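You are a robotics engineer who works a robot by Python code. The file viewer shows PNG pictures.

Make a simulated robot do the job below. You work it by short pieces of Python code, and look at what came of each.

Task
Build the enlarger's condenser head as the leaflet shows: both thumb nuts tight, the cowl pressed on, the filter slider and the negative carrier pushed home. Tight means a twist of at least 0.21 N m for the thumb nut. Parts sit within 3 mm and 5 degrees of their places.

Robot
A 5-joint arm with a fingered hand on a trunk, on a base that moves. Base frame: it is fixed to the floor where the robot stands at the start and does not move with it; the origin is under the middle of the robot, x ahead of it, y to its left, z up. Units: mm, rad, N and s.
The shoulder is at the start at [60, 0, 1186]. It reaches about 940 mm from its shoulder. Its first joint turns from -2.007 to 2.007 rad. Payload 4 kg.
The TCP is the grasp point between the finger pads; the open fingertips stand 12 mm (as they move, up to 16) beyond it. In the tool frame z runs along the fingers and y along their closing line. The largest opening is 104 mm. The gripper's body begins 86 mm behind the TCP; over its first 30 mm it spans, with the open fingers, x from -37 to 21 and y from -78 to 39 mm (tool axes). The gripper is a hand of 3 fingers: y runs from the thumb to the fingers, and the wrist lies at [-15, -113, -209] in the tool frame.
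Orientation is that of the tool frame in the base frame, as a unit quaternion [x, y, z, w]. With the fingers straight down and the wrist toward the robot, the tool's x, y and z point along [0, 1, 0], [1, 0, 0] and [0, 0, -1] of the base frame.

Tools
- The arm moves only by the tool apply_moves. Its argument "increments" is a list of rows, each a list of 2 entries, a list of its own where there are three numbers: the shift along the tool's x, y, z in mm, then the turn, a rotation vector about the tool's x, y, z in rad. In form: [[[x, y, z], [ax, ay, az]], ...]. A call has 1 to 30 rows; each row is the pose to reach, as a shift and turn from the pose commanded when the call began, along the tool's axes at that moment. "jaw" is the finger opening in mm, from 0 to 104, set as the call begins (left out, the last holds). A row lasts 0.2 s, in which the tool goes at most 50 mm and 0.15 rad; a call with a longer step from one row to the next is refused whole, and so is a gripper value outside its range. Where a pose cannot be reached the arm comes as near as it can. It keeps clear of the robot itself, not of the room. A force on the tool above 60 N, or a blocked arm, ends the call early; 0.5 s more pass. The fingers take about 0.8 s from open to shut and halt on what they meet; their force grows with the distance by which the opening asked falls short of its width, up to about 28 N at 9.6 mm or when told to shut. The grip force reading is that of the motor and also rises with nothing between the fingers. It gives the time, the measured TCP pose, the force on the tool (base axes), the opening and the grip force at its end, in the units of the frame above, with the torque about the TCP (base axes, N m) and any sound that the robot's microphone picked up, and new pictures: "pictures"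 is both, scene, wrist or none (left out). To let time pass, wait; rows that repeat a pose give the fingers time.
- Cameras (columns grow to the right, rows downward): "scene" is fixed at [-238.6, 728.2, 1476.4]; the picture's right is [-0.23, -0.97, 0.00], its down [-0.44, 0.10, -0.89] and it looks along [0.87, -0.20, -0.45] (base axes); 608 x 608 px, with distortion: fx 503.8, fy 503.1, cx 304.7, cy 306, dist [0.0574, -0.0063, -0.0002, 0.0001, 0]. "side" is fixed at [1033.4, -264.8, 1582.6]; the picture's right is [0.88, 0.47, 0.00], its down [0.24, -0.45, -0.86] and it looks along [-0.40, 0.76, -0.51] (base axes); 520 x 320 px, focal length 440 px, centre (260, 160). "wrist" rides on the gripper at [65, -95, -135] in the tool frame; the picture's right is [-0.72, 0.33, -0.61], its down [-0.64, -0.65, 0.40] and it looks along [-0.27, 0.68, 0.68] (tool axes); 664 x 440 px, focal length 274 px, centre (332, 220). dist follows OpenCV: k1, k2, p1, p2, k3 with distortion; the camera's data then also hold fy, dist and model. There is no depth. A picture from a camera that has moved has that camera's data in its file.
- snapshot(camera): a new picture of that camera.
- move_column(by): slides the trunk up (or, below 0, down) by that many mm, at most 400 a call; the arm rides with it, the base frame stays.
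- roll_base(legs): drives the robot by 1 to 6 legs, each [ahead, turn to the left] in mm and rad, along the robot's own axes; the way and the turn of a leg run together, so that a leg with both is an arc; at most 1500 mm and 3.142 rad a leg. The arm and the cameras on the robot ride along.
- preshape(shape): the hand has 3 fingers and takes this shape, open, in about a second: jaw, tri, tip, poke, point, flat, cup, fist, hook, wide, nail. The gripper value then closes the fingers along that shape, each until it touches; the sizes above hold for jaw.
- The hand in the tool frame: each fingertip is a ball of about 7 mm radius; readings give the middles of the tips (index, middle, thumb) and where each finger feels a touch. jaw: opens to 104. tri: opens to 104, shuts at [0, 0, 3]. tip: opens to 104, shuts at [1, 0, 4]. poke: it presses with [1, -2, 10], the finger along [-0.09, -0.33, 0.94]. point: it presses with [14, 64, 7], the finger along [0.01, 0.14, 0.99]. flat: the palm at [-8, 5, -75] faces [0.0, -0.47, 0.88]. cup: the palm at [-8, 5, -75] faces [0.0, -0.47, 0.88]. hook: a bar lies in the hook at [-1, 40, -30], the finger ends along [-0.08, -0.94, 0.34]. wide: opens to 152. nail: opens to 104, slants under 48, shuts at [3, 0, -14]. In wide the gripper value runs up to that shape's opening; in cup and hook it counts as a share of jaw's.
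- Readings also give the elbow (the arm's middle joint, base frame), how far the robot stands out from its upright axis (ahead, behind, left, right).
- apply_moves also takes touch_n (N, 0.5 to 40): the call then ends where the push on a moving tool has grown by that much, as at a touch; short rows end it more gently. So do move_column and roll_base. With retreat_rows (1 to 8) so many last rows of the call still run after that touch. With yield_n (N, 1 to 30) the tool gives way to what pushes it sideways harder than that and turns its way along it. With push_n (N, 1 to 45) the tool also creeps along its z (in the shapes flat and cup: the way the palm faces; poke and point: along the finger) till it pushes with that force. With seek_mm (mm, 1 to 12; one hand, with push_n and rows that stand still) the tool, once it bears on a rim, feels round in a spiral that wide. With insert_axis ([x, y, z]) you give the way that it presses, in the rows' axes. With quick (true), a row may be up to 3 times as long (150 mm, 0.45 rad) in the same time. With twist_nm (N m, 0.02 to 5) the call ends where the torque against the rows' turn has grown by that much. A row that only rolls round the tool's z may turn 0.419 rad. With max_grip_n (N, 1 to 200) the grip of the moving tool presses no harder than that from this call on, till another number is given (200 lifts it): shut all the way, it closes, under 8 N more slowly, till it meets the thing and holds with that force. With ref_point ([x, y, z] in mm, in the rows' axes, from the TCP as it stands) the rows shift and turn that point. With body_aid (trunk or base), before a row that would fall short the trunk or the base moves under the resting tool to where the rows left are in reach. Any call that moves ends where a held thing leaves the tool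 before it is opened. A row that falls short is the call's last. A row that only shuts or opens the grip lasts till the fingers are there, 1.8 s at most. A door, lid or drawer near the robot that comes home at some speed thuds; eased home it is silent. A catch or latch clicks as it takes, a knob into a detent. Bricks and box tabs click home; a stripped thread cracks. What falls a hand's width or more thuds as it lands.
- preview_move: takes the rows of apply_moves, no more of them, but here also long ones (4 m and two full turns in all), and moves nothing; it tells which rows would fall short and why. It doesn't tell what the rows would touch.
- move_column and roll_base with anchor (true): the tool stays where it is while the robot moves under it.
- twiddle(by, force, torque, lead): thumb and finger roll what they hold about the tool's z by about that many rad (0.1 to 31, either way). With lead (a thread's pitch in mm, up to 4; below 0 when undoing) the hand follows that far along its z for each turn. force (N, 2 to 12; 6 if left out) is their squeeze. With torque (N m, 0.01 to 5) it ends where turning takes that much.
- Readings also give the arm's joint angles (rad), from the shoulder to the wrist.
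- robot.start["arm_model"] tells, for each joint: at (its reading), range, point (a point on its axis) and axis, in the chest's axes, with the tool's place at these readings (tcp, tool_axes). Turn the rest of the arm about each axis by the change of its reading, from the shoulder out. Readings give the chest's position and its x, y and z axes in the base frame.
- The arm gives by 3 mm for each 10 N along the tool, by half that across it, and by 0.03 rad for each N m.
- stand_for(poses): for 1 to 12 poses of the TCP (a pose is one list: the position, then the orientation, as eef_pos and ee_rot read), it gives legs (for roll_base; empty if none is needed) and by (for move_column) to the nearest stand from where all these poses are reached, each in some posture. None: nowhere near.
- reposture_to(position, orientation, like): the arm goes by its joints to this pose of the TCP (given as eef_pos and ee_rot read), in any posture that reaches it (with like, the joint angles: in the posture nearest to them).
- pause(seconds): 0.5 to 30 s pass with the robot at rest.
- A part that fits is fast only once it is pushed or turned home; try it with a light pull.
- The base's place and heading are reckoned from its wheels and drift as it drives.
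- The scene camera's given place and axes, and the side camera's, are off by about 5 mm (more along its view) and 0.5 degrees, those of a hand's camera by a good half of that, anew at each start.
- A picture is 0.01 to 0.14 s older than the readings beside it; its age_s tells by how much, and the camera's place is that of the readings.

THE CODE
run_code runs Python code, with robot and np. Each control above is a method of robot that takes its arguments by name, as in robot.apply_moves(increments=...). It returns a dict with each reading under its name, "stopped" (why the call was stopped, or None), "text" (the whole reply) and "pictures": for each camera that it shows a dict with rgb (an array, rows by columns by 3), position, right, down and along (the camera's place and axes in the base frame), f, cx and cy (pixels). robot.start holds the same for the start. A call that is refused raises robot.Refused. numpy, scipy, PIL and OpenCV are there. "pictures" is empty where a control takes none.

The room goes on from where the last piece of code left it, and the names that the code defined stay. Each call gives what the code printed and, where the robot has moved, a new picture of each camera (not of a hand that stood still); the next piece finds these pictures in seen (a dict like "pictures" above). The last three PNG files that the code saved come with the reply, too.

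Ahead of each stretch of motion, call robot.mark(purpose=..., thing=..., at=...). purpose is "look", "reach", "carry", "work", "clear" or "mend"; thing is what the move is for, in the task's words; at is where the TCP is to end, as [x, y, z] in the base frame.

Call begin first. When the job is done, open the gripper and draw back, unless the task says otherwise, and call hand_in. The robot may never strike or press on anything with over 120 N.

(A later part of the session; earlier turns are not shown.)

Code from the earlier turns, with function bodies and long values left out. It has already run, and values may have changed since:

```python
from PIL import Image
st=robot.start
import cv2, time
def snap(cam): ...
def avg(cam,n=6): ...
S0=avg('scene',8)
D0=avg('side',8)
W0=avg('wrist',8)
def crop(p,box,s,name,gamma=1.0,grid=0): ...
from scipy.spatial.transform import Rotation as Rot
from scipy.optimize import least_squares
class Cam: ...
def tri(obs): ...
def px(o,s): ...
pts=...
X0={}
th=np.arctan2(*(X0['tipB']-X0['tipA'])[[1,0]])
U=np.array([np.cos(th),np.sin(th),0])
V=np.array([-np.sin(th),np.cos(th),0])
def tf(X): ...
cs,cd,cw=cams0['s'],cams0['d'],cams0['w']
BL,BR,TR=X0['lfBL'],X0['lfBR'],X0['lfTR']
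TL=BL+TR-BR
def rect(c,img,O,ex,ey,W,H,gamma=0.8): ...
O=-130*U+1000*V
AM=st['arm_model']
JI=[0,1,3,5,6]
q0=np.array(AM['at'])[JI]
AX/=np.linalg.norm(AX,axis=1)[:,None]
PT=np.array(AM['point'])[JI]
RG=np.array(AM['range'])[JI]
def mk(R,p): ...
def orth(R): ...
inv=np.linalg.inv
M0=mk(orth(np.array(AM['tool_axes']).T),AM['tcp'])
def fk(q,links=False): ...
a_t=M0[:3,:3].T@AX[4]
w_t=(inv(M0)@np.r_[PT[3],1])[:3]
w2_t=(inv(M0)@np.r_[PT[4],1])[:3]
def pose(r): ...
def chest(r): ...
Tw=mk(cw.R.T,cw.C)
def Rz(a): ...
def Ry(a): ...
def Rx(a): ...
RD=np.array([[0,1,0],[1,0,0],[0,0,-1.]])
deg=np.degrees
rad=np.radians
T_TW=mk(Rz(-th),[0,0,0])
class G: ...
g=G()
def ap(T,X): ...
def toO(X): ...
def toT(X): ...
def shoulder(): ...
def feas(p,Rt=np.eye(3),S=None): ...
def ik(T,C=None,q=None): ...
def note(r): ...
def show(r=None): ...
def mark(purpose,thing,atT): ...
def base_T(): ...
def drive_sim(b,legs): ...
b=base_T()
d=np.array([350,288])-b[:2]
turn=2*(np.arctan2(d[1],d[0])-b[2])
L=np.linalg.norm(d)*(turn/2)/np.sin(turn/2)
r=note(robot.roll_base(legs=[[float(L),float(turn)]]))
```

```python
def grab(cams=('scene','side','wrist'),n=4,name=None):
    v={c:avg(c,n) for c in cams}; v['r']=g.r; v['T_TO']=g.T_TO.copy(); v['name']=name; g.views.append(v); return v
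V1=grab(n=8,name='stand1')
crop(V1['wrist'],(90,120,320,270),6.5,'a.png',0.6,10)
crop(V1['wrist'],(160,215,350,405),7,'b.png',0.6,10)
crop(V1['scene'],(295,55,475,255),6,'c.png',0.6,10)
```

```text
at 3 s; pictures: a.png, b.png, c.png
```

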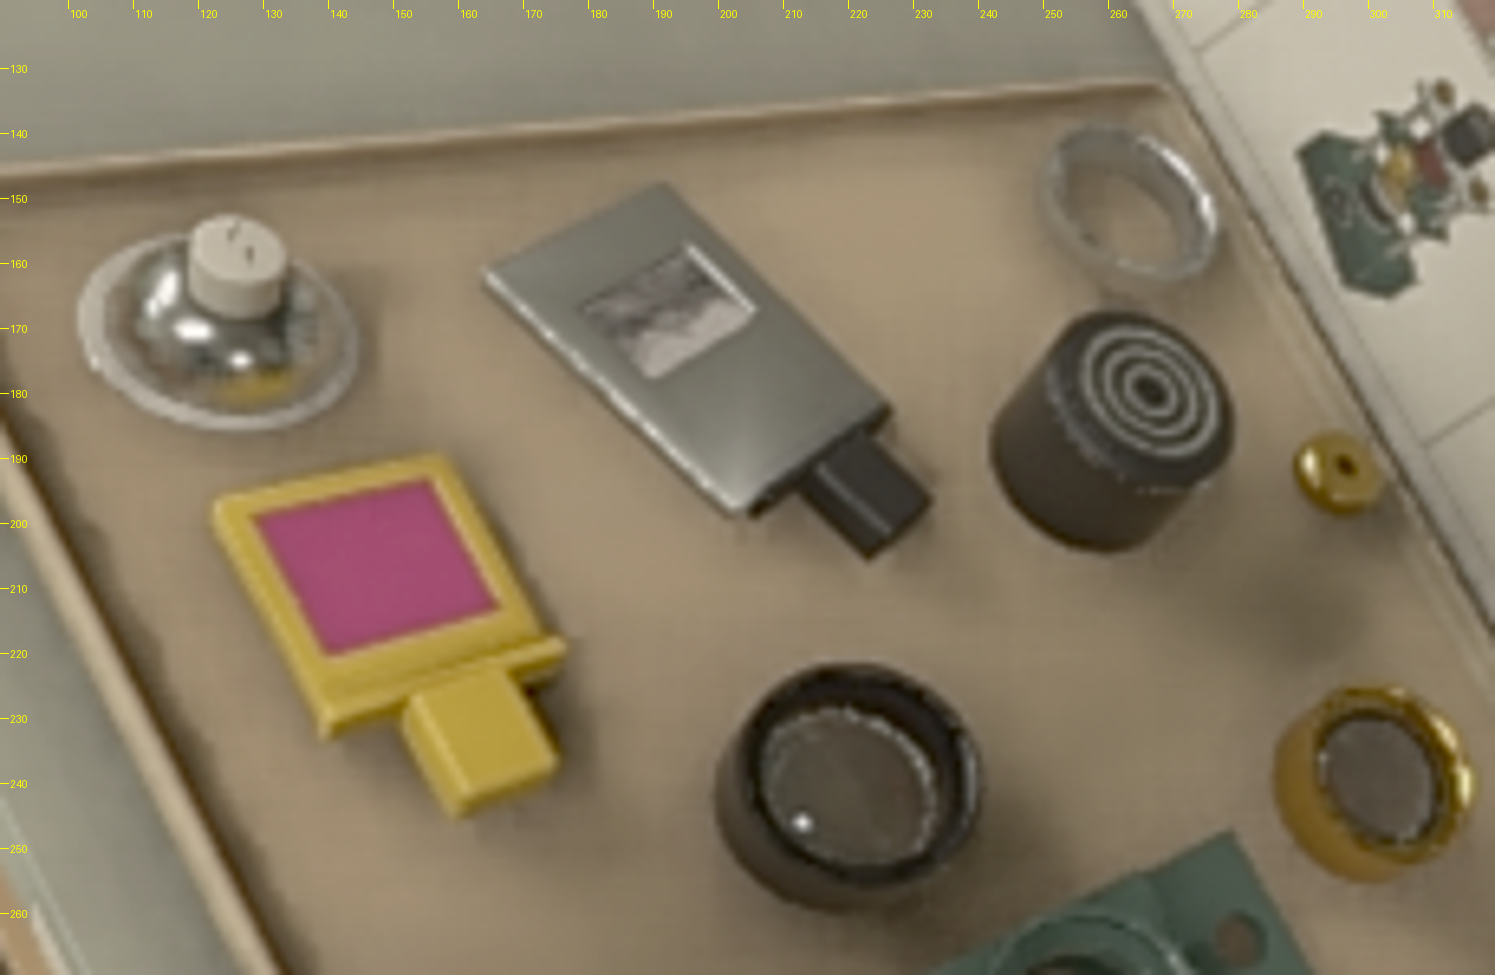

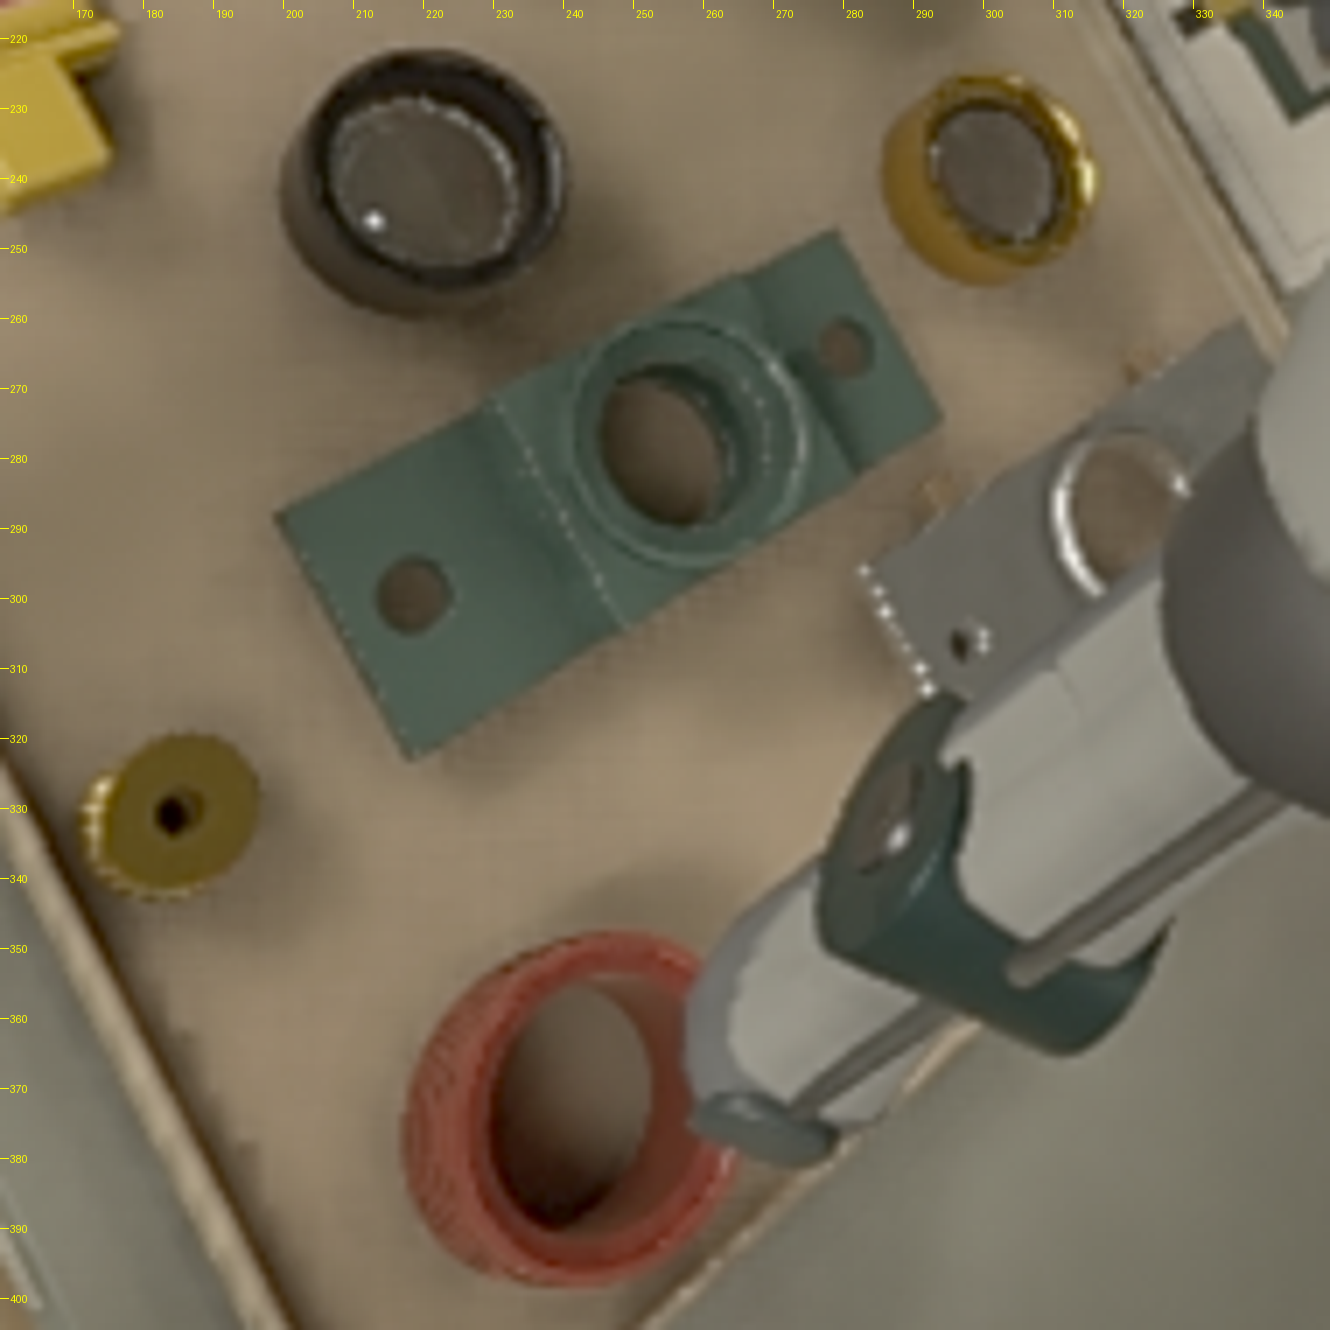

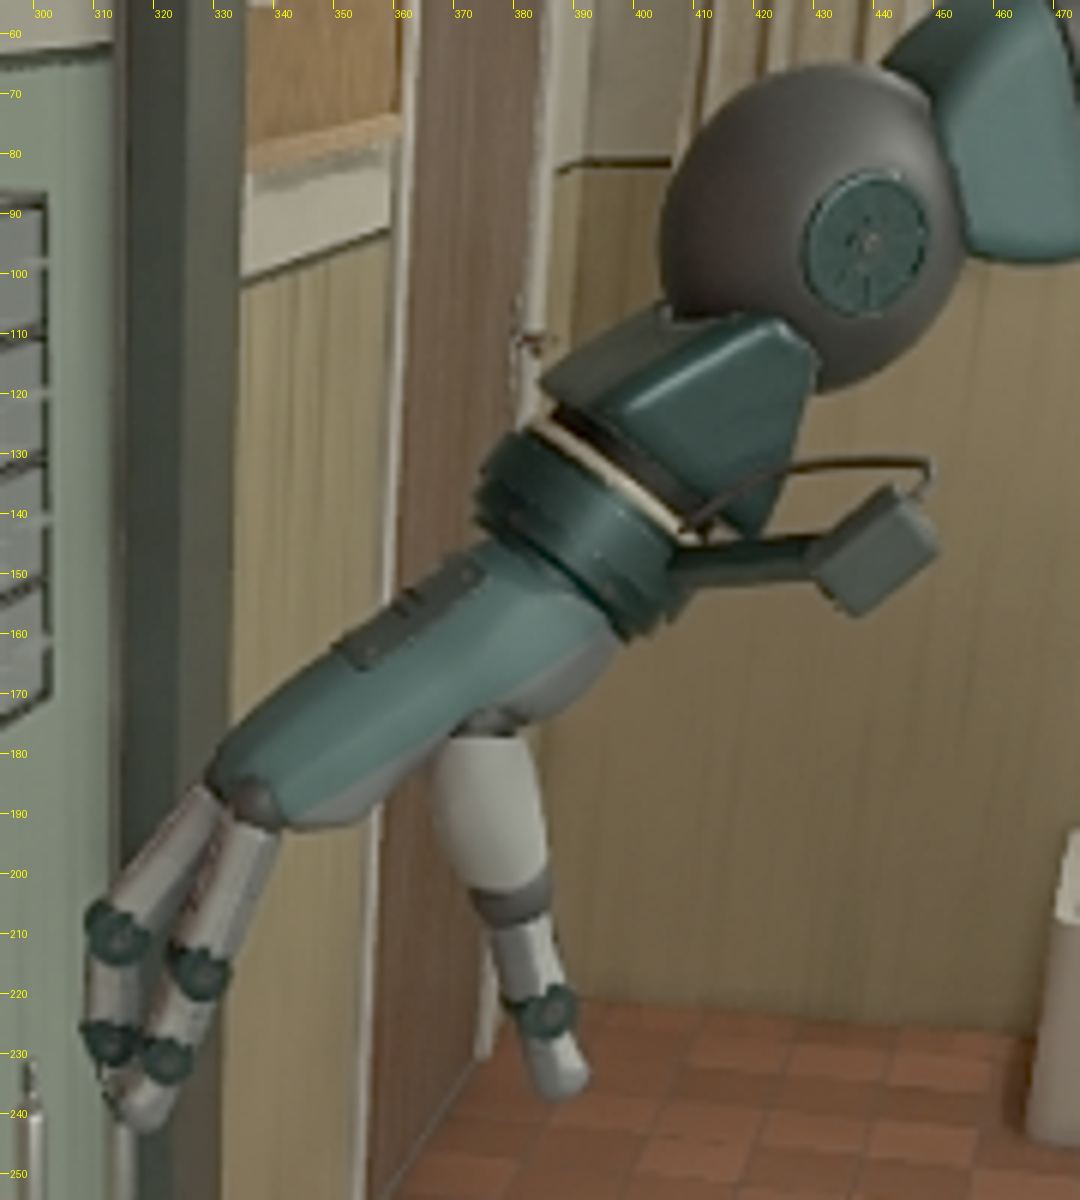

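```python
from PIL import ImageDraw
def over(p,cam,box,s,name,ptsl=(),curves=(),gamma=0.65,grid=10):
    crop(p,box,s,name,gamma,grid); im=Image.open(name); d=ImageDraw.Draw(im)
    for X in ptsl:
        x,y=(cam.proj(X)-box[:2])*s; d.line([(x-5,y),(x+5,y)],fill=(255,0,0)); d.line([(x,y-5),(x,y+5)],fill=(255,0,0))
    for c in curves:
        uv=(cam.proj(c)-box[:2])*s
        for x,y in uv: d.ellipse([x-1,y-1,x+1,y+1],fill=(255,40,40))
    im.save(name); return name
def sph(cam,X,r,n=24):
    v=X-cam.C; v/=np.linalg.norm(v); e=np.cross(v,[0,0,1.]); e/=np.linalg.norm(e); f=np.cross(v,e); t=np.linspace(0,2*np.pi,n,endpoint=False)
    return X+r*(np.cos(t)[:,None]*e+np.sin(t)[:,None]*f)
def side_by_side(names,out):
    ims=[Image.open(n) for n in names]; im=Image.new('RGB',(sum(i.width for i in ims),max(i.height for i in ims))); x=0
    for i in ims: im.paste(i,(x,0)); x+=i.width
    im.save(out)
tips1=ap(pose(V1['r']),V1['r']['fingertips']); tips0=ap(pose(st),st['fingertips'])
over(V1['scene'],cs,(300,195,400,255),12,'a.png',curves=[sph(cs,X,7) for X in tips1])
over(V1['side'],cd,(180,70,245,125),16,'b.png',curves=[sph(cd,X,7) for X in tips1])
over(S0,cs,(465,295,608,345),7,'/tmp/1.png',curves=[sph(cs,X,7) for X in tips0])
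over(D0,cd,(25,60,105,110),9,'/tmp/2.png',curves=[sph(cd,X,7) for X in tips0])
side_by_side(['/tmp/1.png','/tmp/2.png'],'c.png')
```

```text
at 3 s; pictures: 1.png, 2.png, c.png
```

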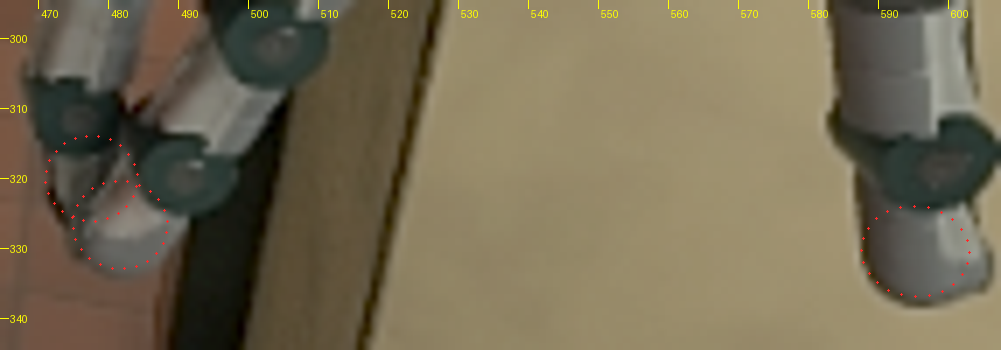

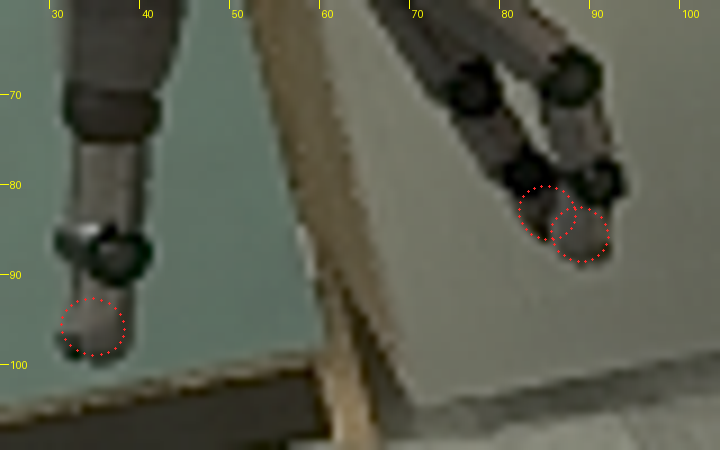

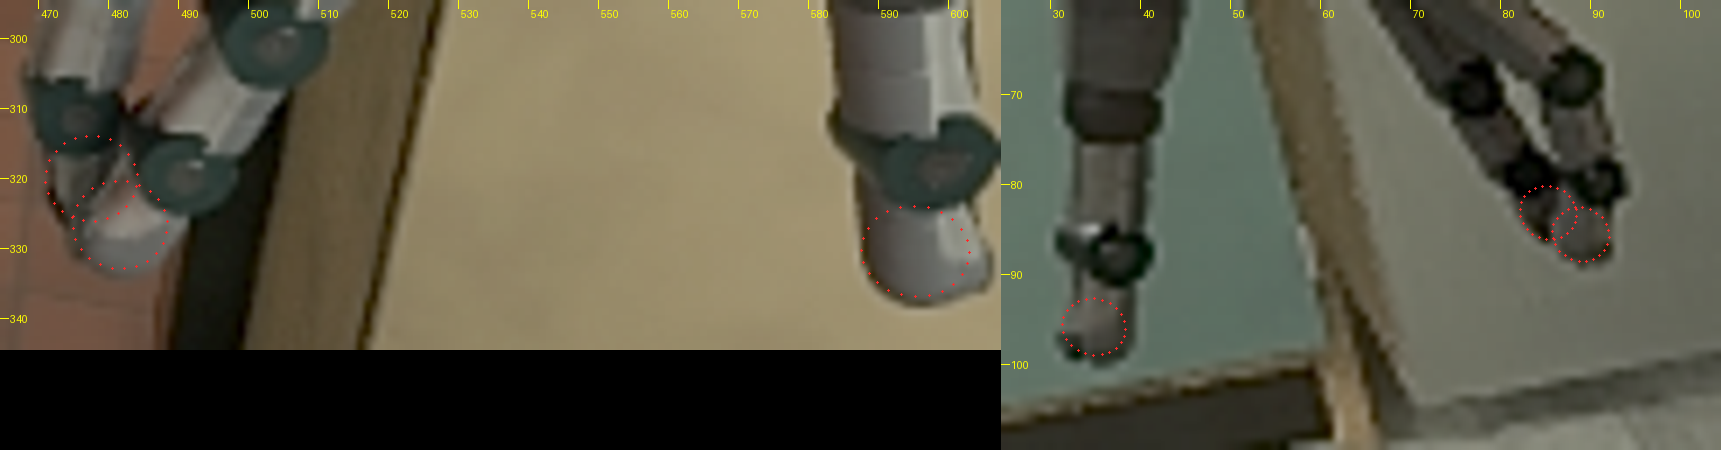

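View /workdir/runs/start0/a.png

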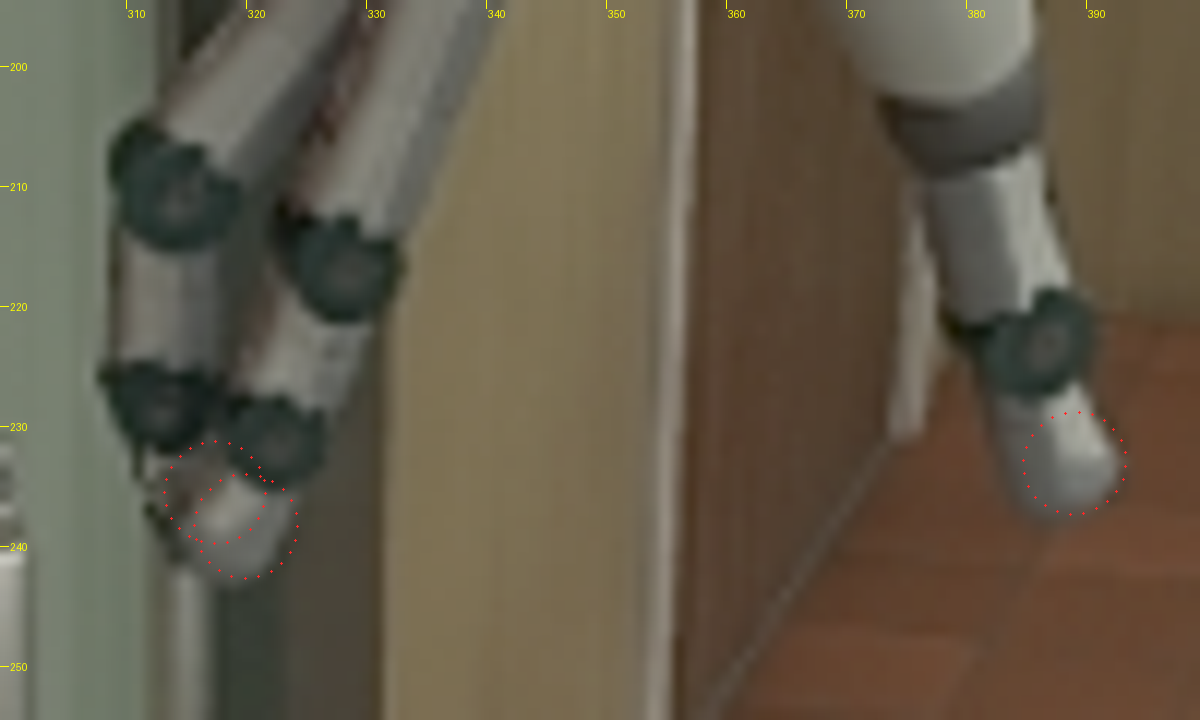

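View /workdir/runs/start0/b.png

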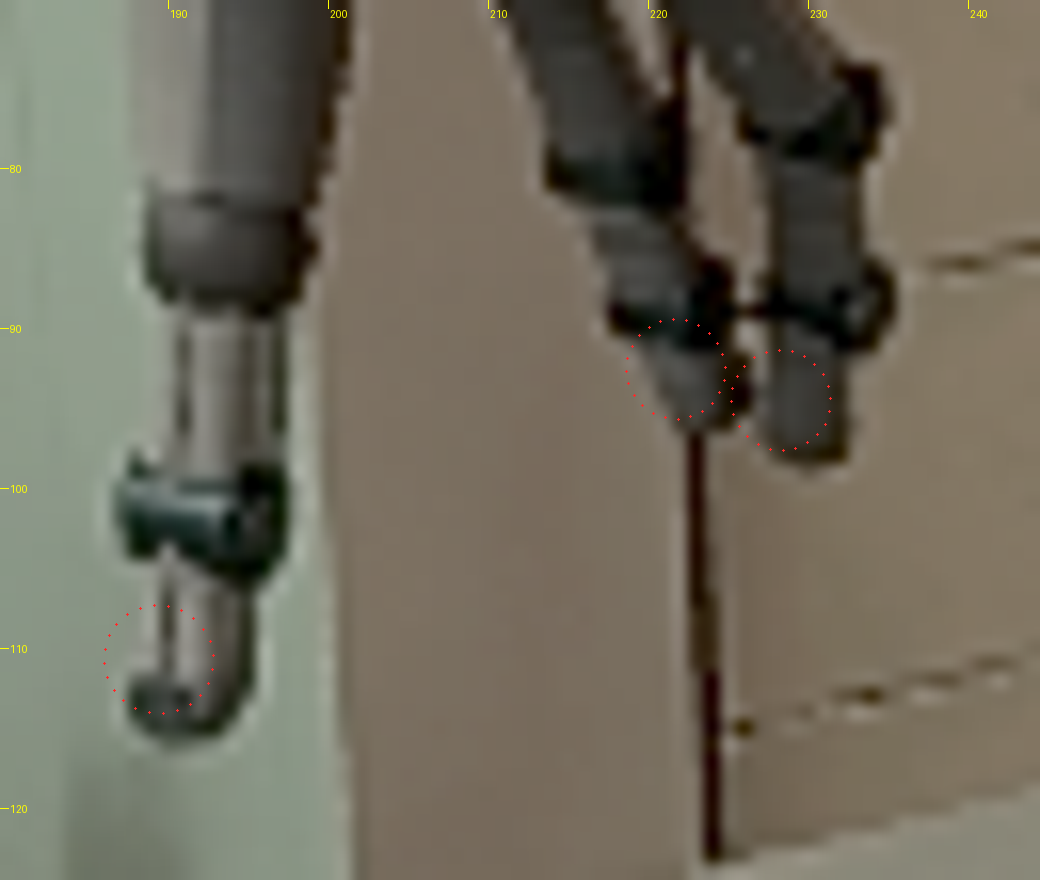

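```python
from scipy.spatial import ConvexHull
from scipy.ndimage import map_coordinates, gaussian_filter
import copy
PR={}; PS={}
def par(**k):
    for n,v in k.items():
        if isinstance(v,tuple): PR[n]=list(map(float,v)); PS[n]=float(v[0])
        else: PR[n]=[float(v),5.]; PS[n]=float(v)
tt=np.linspace(0,2*np.pi,60,endpoint=False); CC=np.stack([np.cos(tt),np.sin(tt),0*tt],1)
def circ(u,v,z,r): return CC*r+[u,v,z]
def cyl(u,v,r,z0,z1): return np.vstack([circ(u,v,z0,r),circ(u,v,z1,r)])
def box(x0,x1,y0,y1,z0,z1): return np.array([[x,y,z] for z in ((z0,z1) if z1!=z0 else (z0,)) for x,y in((x0,y0),(x1,y0),(x1,y1),(x0,y1))],float)
def pl(u,v,a,X,z=0):
    c,s=np.cos(rad(a)),np.sin(rad(a)); return X@np.array([[c,s,0],[-s,c,0],[0,0,1]])+[u,v,z]
SOL={}
par(z0=904,zt=900)
for n,(u,v,r,h) in dict(black=(100,755,27,21),brass=(154.4,897.6,27,21),ring=(-48.4,927,27,15),red=(281.4,694.4,27,34),cowl=(31.5,870.6,27,43),nut1=(193.8,656.8,14,13),nut2=(57.8,950,14,13)).items():
    par(**{n+'u':u,n+'v':v,n+'r':r,n+'h':h})
    SOL[n]=(lambda n:lambda P:cyl(P[n+'u'],P[n+'v'],P[n+'r'],P['z0'],P['z0']+P[n+'h']))(n)
par(lampu=-53.8,lampv=683,lampr=23,lamph=(3,1),neckr=7,neckh=38)
SOL['lamp']=lambda P:cyl(P['lampu'],P['lampv'],P['lampr'],P['z0'],P['z0']+P['lamph'])
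SOL['neck']=lambda P:cyl(P['lampu'],P['lampv'],P['neckr'],P['z0']+P['neckh']-14,P['z0']+P['neckh'])
par(bru=178.5,brv=773,bra=1.3,brw=30,brl=75,brz0=908,brz1=913,brb=30,brz2=930,brhr=7,pd=(60,1))
SOL['brwing']=lambda P:pl(P['bru'],P['brv'],P['bra'],box(-P['brw'],P['brw'],-P['brl'],P['brl'],P['brz0'],P['brz1']))
SOL['brblock']=lambda P:pl(P['bru'],P['brv'],P['bra'],box(-P['brw'],P['brw'],-P['brb'],P['brb'],P['brz1'],P['brz2']))
SOL['brh1']=lambda P:pl(P['bru'],P['brv'],P['bra'],circ(0,-P['pd'],P['brz1'],P['brhr']))
SOL['brh2']=lambda P:pl(P['bru'],P['brv'],P['bra'],circ(0,P['pd'],P['brz1'],P['brhr']))
par(plu=254.3,plv=880,pla=0.9,plw=30,pll=75,plz0=913,plz1=917.5)
SOL['plate']=lambda P:pl(P['plu'],P['plv'],P['pla'],box(-P['plw'],P['plw'],-P['pll'],P['pll'],P['plz0'],P['plz1']))
par(fiu=10.4,fiv=687.6,fia=1,fiwin=17,fiz=914)
SOL['fiwin']=lambda P:pl(P['fiu'],P['fiv'],P['fia'],box(-P['fiwin'],P['fiwin'],-P['fiwin'],P['fiwin'],P['fiz'],P['fiz']))
par(fxu=587.8,fxv=879.9,fxa=0,fxl=85,fxw=50,fxz=943.5,postr=(6,1),postz=1062,studr=(3.2,0.7),studz=1079,seatr=(31,2),seatz=945.5)
FX=lambda P,X:pl(P['fxu'],P['fxv'],P['fxa'],X)
SOL['fx']=lambda P:FX(P,box(-P['fxl'],P['fxl'],-P['fxw'],P['fxw'],P['zt']+2,P['fxz']))
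SOL['postA']=lambda P:FX(P,cyl(-P['pd'],0,P['postr'],P['fxz'],P['postz']))
SOL['postB']=lambda P:FX(P,cyl(P['pd'],0,P['postr'],P['fxz'],P['postz']))
SOL['studA']=lambda P:FX(P,cyl(-P['pd'],0,P['studr'],P['postz'],P['studz']))
SOL['studB']=lambda P:FX(P,cyl(P['pd'],0,P['studr'],P['postz'],P['studz']))
SOL['seat']=lambda P:FX(P,cyl(0,0,P['seatr'],P['fxz'],P['seatz']))
# cameras
for c in 'sdw':
    for i in range(6): par(**{f'{c}{i}':(0,([5,5,8] if c!='w' else [3,3,3])[i] if i<3 else (0.5 if c!='w' else 0.3))})
def dvec(P,c): return np.array([P[c+str(i)] for i in range(6)])*[1,1,1,rad(1),rad(1),rad(1)]
def camT(c,T):
    c=copy.copy(c); c.C=ap(T,c.C); c.R=c.R@T[:3,:3].T; return c
CS0=camT(cs,T_TW); CD0=camT(cd,T_TW)
def new_stand(k,prev=None,sig=(15,15,1.5)):
    b=ap(T_TW,g.r['chest position']); STAND[k]=b
    if prev is None: v=(0,0,0)
    else:
        T=stand_T(PS,prev)@inv(T_TW); d=ap(T,b)-b; v=(d[0],d[1],PS[f'o{prev}a'])
    par(**{f'o{k}u':(v[0],sig[0]),f'o{k}v':(v[1],sig[1]),f'o{k}a':(v[2],sig[2])}); g.stand=k
STAND={}
def stand_T(P,k):
    b=STAND[k]; R=Rz(rad(P[f'o{k}a'])); return mk(R,b-R@b+[P[f'o{k}u'],P[f'o{k}v'],0])@T_TW
new_stand(0,sig=(.01,.01,.001)); STAND[0]=np.zeros(3); new_stand(1)
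W_t=inv(pose(st))@mk(cw.R.T,cw.C); W_t[:3,3]=[65,-95,-135]
VW={}
def toolpose_from(v):
    # the wrist picture carries the reading's pose with more digits
    c=Cam(v['wrist']); return mk(c.R.T,c.C)
def add_view(name,v,stand):
    VW[name]=dict(v=v,stand=stand,T=pose(v['r']),c=Cam(v['wrist']) if 'wrist' in v else None)
    for i in range(6): par(**{f'n{name}_{i}':(0,0.4 if i<3 else 0.1)})
def noiseT(P,name):
    T=VW[name]['T']; d=dvec(P,f'n{name}_'); R=Rot.from_rotvec(d[3:]).as_matrix(); return mk(R,T[:3,3]-R@T[:3,3]+d[:3])
def toolT(P,name): return stand_T(P,VW[name]['stand'])@noiseT(P,name)@VW[name]['T']
def cam_of(P,name,c):
    if c=='s': return CS0.mod(dvec(P,'s'))
    if c=='d': return CD0.mod(dvec(P,'d'))
    return camT(VW[name]['c'].mod(dvec(P,'w')),stand_T(P,VW[name]['stand'])@noiseT(P,name))
CN=dict(s='scene',d='side',w='wrist')
add_view('v0',dict(scene=S0,side=D0,wrist=W0,r=st),0); add_view('v1',V1,1)
# point observations: (view,cam,func(P)->X,uv,sigma)
POBS=[]
def lm(k):
    if k+'_x' not in PS:
        X=ap(T_TW,X0[k]); par(**{k+'_x':(X[0],30),k+'_y':(X[1],30),k+'_z':(X[2],30)})
    return lambda P:np.array([P[k+'_x'],P[k+'_y'],P[k+'_z']])
wa=px((90,120),6.5); wb=px((160,215),7)
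w1=dict(m1=wa(501,606),m2=wa(331,657),m3=wa(251,516),m4=wa(428,478),carK1=wa(663,180),carK2=wa(482,268),lampTop=wa(237,251),cowl=wa(1149,391),nut2=wa(1345,465),nut1=wb(180,811),brH1=wb(413,594),brH2=wb(846,348),brK1=wb(412,762),brK2=wb(275,516),brK3=wb(834,230),plH1=wb(968,641),brC=wb(690,442))
for k in list(w1)+['tipA','tipB','bAf0','slotA','slotB','lfBL','lfBR','lfTR','bAf','bBf']:
    for c,uv in pts[k].items(): POBS.append(('v0',c,lm(k),uv,0.4))
    if k in w1: POBS.append(('v1','w',lm(k),w1[k],0.4))
def tipf(view,i): return lambda P:ap(toolT(P,view),VW[view]['v']['r']['fingertips'][i])
for view,c,i,uv in [('v0','s',0,px((465,295),7)(122,228)),('v0','s',2,px((465,295),7)(920,254)),('v0','d',2,px((25,60),9)(100,331)),('v0','d',1,px((25,60),9)(582,236)),
   ('v1','s',0,px((300,195),12)(238,531)),('v1','s',2,px((300,195),12)(1061,467)),('v1','d',2,px((180,70),16)(193,675)),('v1','d',0,px((180,70),16)(692,378)),('v1','d',1,px((180,70),16)(803,412))]:
    POBS.append((view,c,tipf(view,i),uv,0.6))
EOBS={}
class Rec(dict):
    def __init__(s,d): super().__init__(d); s.used=set()
    def __getitem__(s,k): s.used.add(k); return dict.__getitem__(s,k)
def pres(P,o): return (cam_of(P,o[0],o[1]).proj(o[2](P))-o[3])/o[4]
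def eres(P,key):
    view,c,n=key; o=EOBS[key]; uv=cam_of(P,view,c).proj(SOL[n](P)); a=uv[o['i']]; t=uv[o['j']]-a; t/=np.linalg.norm(t,axis=1)[:,None]; d=o['e']-a
    return (d[:,0]*t[:,1]-d[:,1]*t[:,0])*o['w']
def solve(free=None,iters=6,verbose=False):
    blocks=[(lambda P,o=o:pres(P,o),2.) for o in POBS]+[(lambda P,k=k:eres(P,k),None,k) for k in EOBS]
    deps=[]
    for b in blocks:
        R=Rec(PS); b[0](R); deps.append(R.used)
    names=[n for n in PS if free is None or free(n)]; ix={n:i for i,n in enumerate(names)}
    for it in range(iters):
        H=np.diag([1/PR[n][1]**2 for n in names]); gr=np.array([(PS[n]-PR[n][0])/PR[n][1]**2 for n in names]); tot=0
        for b,dp in zip(blocks,deps):
            dp=[n for n in dp if n in ix]
            if not dp: continue
            r=b[0](PS); J=np.zeros((len(r),len(dp)))
            for k,n in enumerate(dp):
                o=PS[n]; PS[n]=o+1e-3; J[:,k]=(b[0](PS)-r)/1e-3; PS[n]=o
            sc=b[1] if b[1] else 0.35*EOBS[b[2]]['w']
            wt=1/(1+(r/sc)**2); I=[ix[n] for n in dp]
            H[np.ix_(I,I)]+=J.T@(J*wt[:,None]); gr[I]+=J.T@(r*wt); tot+=(r*r*wt).sum()
        d=np.linalg.solve(H,-gr)
        for n,x in zip(names,d): PS[n]+=x
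        if verbose: print(it,tot,np.abs(d).max())
    g.sd=dict(zip(names,np.sqrt(np.diag(inv(H)))))
def pp(*pref):
    print('  '.join('%s=%.2f(%.2f)'%(n,PS[n],g.sd.get(n,0)) for n in PS if any(n.startswith(p) for p in pref) and '_' not in n))
solve(verbose=True)
pp('s0','s1','s2','s3','s4','s5','d','w','o')
print(np.round([np.linalg.norm(pres(PS,o))*o[4] for o in POBS],1))
for k in w1: print(k,lm(k)(PS),ap(T_TW,X0[k]))
```

```text
0 288.9528639652474 3.9727356821242257
1 60.634933692107644 0.7520548269537467
2 44.54901354071422 0.2353703782141399
3 43.681560971187665 0.12456816463666814
4 43.59755974896129 0.07237765885741336
5 43.612323625013154 0.0428636779250743
s0=-1.67(2.22)  s1=-0.76(1.92)  s2=1.07(2.58)  s3=-0.10(0.15)  s4=-0.14(0.18)  s5=-0.27(0.17)  d0=1.60(3.60)  d1=0.13(3.26)  d2=-2.57(4.44)  d3=-0.03(0.18)  d4=0.08(0.18)  d5=-0.02(0.15)  w0=1.67(1.44)  w1=2.91(1.75)  w2=3.03(1.22)  w3=0.32(0.20)  w4=0.23(0.16)  w5=0.19(0.17)  o0u=-0.00(0.01)  o0v=-0.00(0.01)  o0a=0.00(0.00)  o1u=4.45(2.17)  o1v=2.27(1.53)  o1a=0.07(0.19)
[0.1 0.8 0.6 0.4 0.6 0.3 1.  0.2 0.2 0.3 0.5 0.1 0.2 0.8 0.1 0.1 0.1 0.7 0.3 0.9 0.4 0.2 0.2 0.3 0.2 0.1 0.2 0.3 0.1 0.3 0.2 0.1 0.2 0.2 0.2 0.1 0.1 0.1 0.1
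 0.1 0.3 0.5 0.1 0.2 0.5 0.4 0.1 0.1 0.1 0.3 0.3 0.1 0.3 0.3 0.2 0.5 0.2 0.3 0.4 0.3 0.  0.  0.3 0.1 0.2 0.2 0.2 0.7 0.6 0.  0.4 0.  0.1 0.2 0.3 0.1 0.1 0.1
 0.1 0.2 0.1 0.5 0.2 0.1 0.4 0.4 0.4 0.4 0.6 0.2]
m1 [ 30.66 705.29 913.35] [ 27.2  704.9  914.29]
m2 [ 31.66 670.95 912.96] [ 27.54 671.06 914.45]
m3 [ -3.21 669.73 913.36] [ -6.25 670.15 914.07]
m4 [ -3.43 704.51 913.14] [ -6.72 704.31 913.96]
carK1 [-73.79 792.64 909.35] [-76.24 792.82 909.13]
carK2 [-55.93 738.57 910.78] [-59.58 737.8  912.01]
lampTop [-50.4  682.99 940.67] [-53.92 683.03 941.92]
cowl [ 32.3  870.49 950.09] [ 31.45 870.65 947.12]
nut2 [ 59.96 950.16 920.29] [ 57.78 950.13 917.67]
nut1 [194.61 657.1  919.6 ] [193.77 656.75 917.98]
brH1 [180.3  712.62 915.92] [179.42 712.48 914.03]
brH2 [178.5  832.73 915.8 ] [176.43 832.71 913.68]
brK1 [209.83 698.41 914.95] [208.84 699.18 913.34]
brK2 [152.48 697.41 912.42] [151.13 697.39 910.76]
brK3 [150.16 847.5  914.96] [148.38 847.72 912.78]
plH1 [256.03 819.68 920.93] [255.15 819.94 918.74]
brC [180.57 773.21 935.55] [178.55 773.71 933.83]
at 3 s; pictures: none, as the robot has not moved
```

```python
from matplotlib.path import Path as MPath
```

```text
Traceback (most recent call last):
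  File "code12", line 2, in <module>
    from matplotlib.path import Path as MPath
ModuleNotFoundError: No module named 'matplotlib'
at 3 s; pictures: none, as the robot has not moved
```

```python
def hull3(X):
    try: return ConvexHull(X).equations
    except Exception: return None
def occluded(C,Xs,eqs,m=0.0):
    D=Xs-C; num=-(eqs[:,:3]@C+eqs[:,3]-m); den=D@eqs[:,:3].T
    with np.errstate(divide='ignore',invalid='ignore'): t=num/den
    t0=np.where(den<0,t,-np.inf).max(1); t1=np.where(den>0,t,np.inf).min(1)
    L=np.linalg.norm(D,axis=1)
    return (t0<t1)&(t0<1-3/L)&(t1>0)
MASK={}
def handmask(polys,shape=(440,664)):
    m=np.zeros(shape,np.uint8)
    for p in polys: cv2.fillPoly(m,[np.array(p,np.int32)],1)
    return m
HAND104=handmask([[(664,175),(600,165),(500,145),(420,133),(400,148),(370,165),(328,198),(330,215),(345,228),(355,232),(337,270),(321,295),(290,310),(272,335),(253,358),(254,380),(280,386),(320,368),(332,345),(370,328),(455,280),(480,325),(530,375),(590,440),(664,440)]])
def find_edges(view,c,names,rng=2.0,occl=None,step=1.5,w=None,minc=5,sel=None):
    cam=cam_of(PS,view,c); img=VW[view]['v'][CN[c]]['rgb'].astype(float); img=255*(img/255)**1.0
    H,W=img.shape[:2]; occl=names if occl is None else occl
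    EQ={n:hull3(SOL[n](PS)) for n in occl}; cnt={}
    for n in names:
        X=SOL[n](PS); EOBS.pop((view,c,n),None)
        if (((X-cam.C)@cam.R[2])<20).any(): continue
        uv=cam.proj(X); hv=ConvexHull(uv).vertices; I=hv; J=np.roll(hv,-1)
        Ls=np.linalg.norm(uv[J]-uv[I],axis=1); cum=np.r_[0,np.cumsum(Ls)]; s=np.arange(step/2,cum[-1],step); k=np.searchsorted(cum,s,side='right')-1; f=(s-cum[k])/Ls[k]
        i,j=I[k],J[k]; p=uv[i]+f[:,None]*(uv[j]-uv[i]); X3=X[i]+f[:,None]*(X[j]-X[i]); t=(uv[j]-uv[i])/Ls[k][:,None]; nrm=np.stack([t[:,1],-t[:,0]],1)
        ok=(p[:,0]>4)&(p[:,0]<W-4)&(p[:,1]>4)&(p[:,1]<H-4)
        if len(X)<=16: ok&=(f*Ls[k]>1.5)&((1-f)*Ls[k]>1.5)
        for m,eq in EQ.items():
            if m!=n and eq is not None and not (n[:3]=='brh' and m=='brwing'): ok&=~occluded(cam.C,X3,eq,m=1.0)
        if (view,c) in MASK: ok&=MASK[view,c][np.clip(p[:,1].astype(int),0,H-1),np.clip(p[:,0].astype(int),0,W-1)]==0
        f_=(sel or SEL).get(n)
        if f_ is not None: ok&=f_(X3,X[j]-X[i],PS)
        if ok.sum()<3: continue
        p,t,nrm,i,j=p[ok],t[ok],nrm[ok],i[ok],j[ok]
        ds=np.arange(-rng-1,rng+1.01,0.125); prof=0
        for a in (-0.7,0,0.7):
            q=p[:,None]+ds[None,:,None]*nrm[:,None]+a*t[:,None]-0.5
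            prof=prof+np.stack([map_coordinates(img[...,ch],[q[...,1],q[...,0]],order=1) for ch in range(3)],-1)/3
        gr=np.linalg.norm(prof[:,8:]-prof[:,:-8],axis=2); dd=ds[4:-4]; gr=gaussian_filter(gr,(0,2))
        sc=gr*np.exp(-0.5*(dd/(1.2*rng))**2); kk=sc.argmax(1); e=[]; keep=[]
        for a,k0 in enumerate(kk):
            while 0<k0<len(dd)-1 and max(gr[a,k0-1],gr[a,k0+1])>gr[a,k0]: k0+=1 if gr[a,k0+1]>gr[a,k0-1] else -1
            if k0<=1 or k0>=len(dd)-2 or gr[a,k0]<minc: continue
            y0,y1,y2=gr[a,k0-1:k0+2]; o=0.5*(y0-y2)/(y0-2*y1+y2-1e-9)
            e.append(p[a]+(dd[k0]+o*0.125)*nrm[a]); keep.append(a)
        if len(keep)>=3:
            EOBS[view,c,n]=dict(e=np.array(e),i=i[keep],j=j[keep],w=w or 1/0.6); cnt[n]=len(keep)
    return cnt
vert=lambda X3,d,P:np.abs(d[:,2])>3
SEL=dict(postA=vert,postB=vert,studA=lambda X3,d,P:X3[:,2]>P['postz']+4,studB=lambda X3,d,P:X3[:,2]>P['postz']+4,
  neck=lambda X3,d,P:X3[:,2]>P['z0']+P['neckh']-12, brblock=lambda X3,d,P:X3[:,2]>P['brz1']+3)
def ov(view,c,box,s,name,names=None,gamma=0.65,extra=()):
    cam=cam_of(PS,view,c); crop(VW[view]['v'][CN[c]],box,s,name,gamma,10); im=Image.open(name); d=ImageDraw.Draw(im)
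    for n in (names or []):
        X=SOL[n](PS)
        if (((X-cam.C)@cam.R[2])<20).any(): continue
        uv=(cam.proj(X)-box[:2])*s; hv=ConvexHull(uv).vertices; d.line([tuple(x) for x in uv[np.r_[hv,hv[0]]]],fill=(255,40,40))
        if (view,c,n) in EOBS:
            for x,y in (EOBS[view,c,n]['e']-box[:2])*s: d.ellipse([x-1,y-1,x+1,y+1],fill=(0,255,255))
    for X in extra:
        for x,y in (cam.proj(np.atleast_2d(X))-box[:2])*s: d.ellipse([x-1,y-1,x+1,y+1],fill=(255,255,0))
    im.save(name)
MASK['v0','w']=HAND104; MASK['v1','w']=HAND104
ALL0=list(SOL)
for n in ['black','brass','ring','red','cowl','nut1','nut2','lamp']: PS[n+'u']+=2
for k in ['bru','plu','fiu']: PS[k]+=2
for it in range(4):
    for view,c in [('v0','s'),('v0','d'),('v0','w'),('v1','w')]: find_edges(view,c,ALL0,rng=2.0 if it<2 else 1.2)
    solve(iters=3)
pp('s0','s1','s2','s3','s4','s5','d','w','o1'); 
for n in ['z','black','brass','ring','red','cowl','nut1','nut2','lamp','neck','br','pd','pl','fi','fx','post','stud','seat']: pp(n)
ov('v1','w',(90,120,350,405),5,'a.png',ALL0); ov('v0','s',(125,320,375,495),6,'b.png',ALL0); ov('v0','d',(165,130,455,320),5,'c.png',ALL0)
```

```text
s0=0.17(1.61)  s1=-2.78(0.93)  s2=1.90(1.66)  s3=0.05(0.06)  s4=-0.01(0.12)  s5=-0.44(0.08)  d0=3.24(2.59)  d1=4.83(1.51)  d2=-2.66(2.55)  d3=-0.31(0.07)  d4=0.16(0.12)  d5=-0.06(0.09)  w0=1.17(0.78)  w1=5.15(1.02)  w2=2.53(0.74)  w3=-0.04(0.12)  w4=0.21(0.10)  w5=-0.02(0.12)  o1u=4.33(1.42)  o1v=2.23(1.06)  o1a=0.02(0.14)
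z0=908.26(0.81)  zt=899.11(0.97)
blacku=99.06(0.99)  blackv=755.50(0.91)  blackr=28.40(0.17)  blackh=19.01(0.47)
brassu=154.90(1.21)  brassv=897.37(1.19)  brassr=28.35(0.21)  brassh=17.15(0.52)
ringu=-45.94(1.22)  ringv=926.60(1.22)  ringr=27.17(0.26)  ringh=11.84(0.52)
redu=281.63(1.11)  redv=693.67(0.98)  redr=29.27(0.14)  redh=28.12(0.45)
cowlu=31.16(1.12)  cowlv=870.70(1.08)  cowlr=28.76(0.15)  cowlh=39.75(0.37)
nut1u=193.59(0.99)  nut1v=657.72(0.84)  nut1r=13.57(0.14)  nut1h=10.59(0.53)
nut2u=59.76(1.29)  nut2v=951.55(1.29)  nut2r=12.59(0.32)  nut2h=12.33(0.64)
lampu=-51.73(0.89)  lampv=683.07(0.77)  lampr=24.98(0.14)  lamph=1.61(0.47)
neckr=7.68(0.19)  neckh=33.87(0.48)
brassu=154.90(1.21)  brassv=897.37(1.19)  brassr=28.35(0.21)  brassh=17.15(0.52)  bru=178.62(1.06)  brv=773.47(0.98)  bra=0.93(0.16)  brw=29.11(0.13)  brl=75.29(0.24)  brz0=909.11(0.83)  brz1=915.40(0.82)  brb=27.04(0.45)  brz2=932.40(0.89)  brhr=7.79(0.15)
pd=60.29(0.17)
plu=255.06(1.28)  plv=881.63(1.26)  pla=0.02(0.27)  plw=28.87(0.39)  pll=73.88(0.44)  plz0=913.37(0.91)  plz1=919.55(0.92)
fiu=12.75(0.89)  fiv=687.66(0.77)  fia=0.57(0.59)  fiwin=17.82(0.10)  fiz=913.50(0.81)
fxu=589.33(1.72)  fxv=879.90(1.68)  fxa=0.05(0.16)  fxl=85.42(0.28)  fxw=49.91(0.21)  fxz=943.85(0.93)
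postr=6.88(0.08)  postz=1061.99(5.00)
studr=3.42(0.25)  studz=1075.26(1.00)
seatr=28.99(0.38)  seatz=944.07(1.00)
at 3 s; pictures: a.png, b.png, c.png
```

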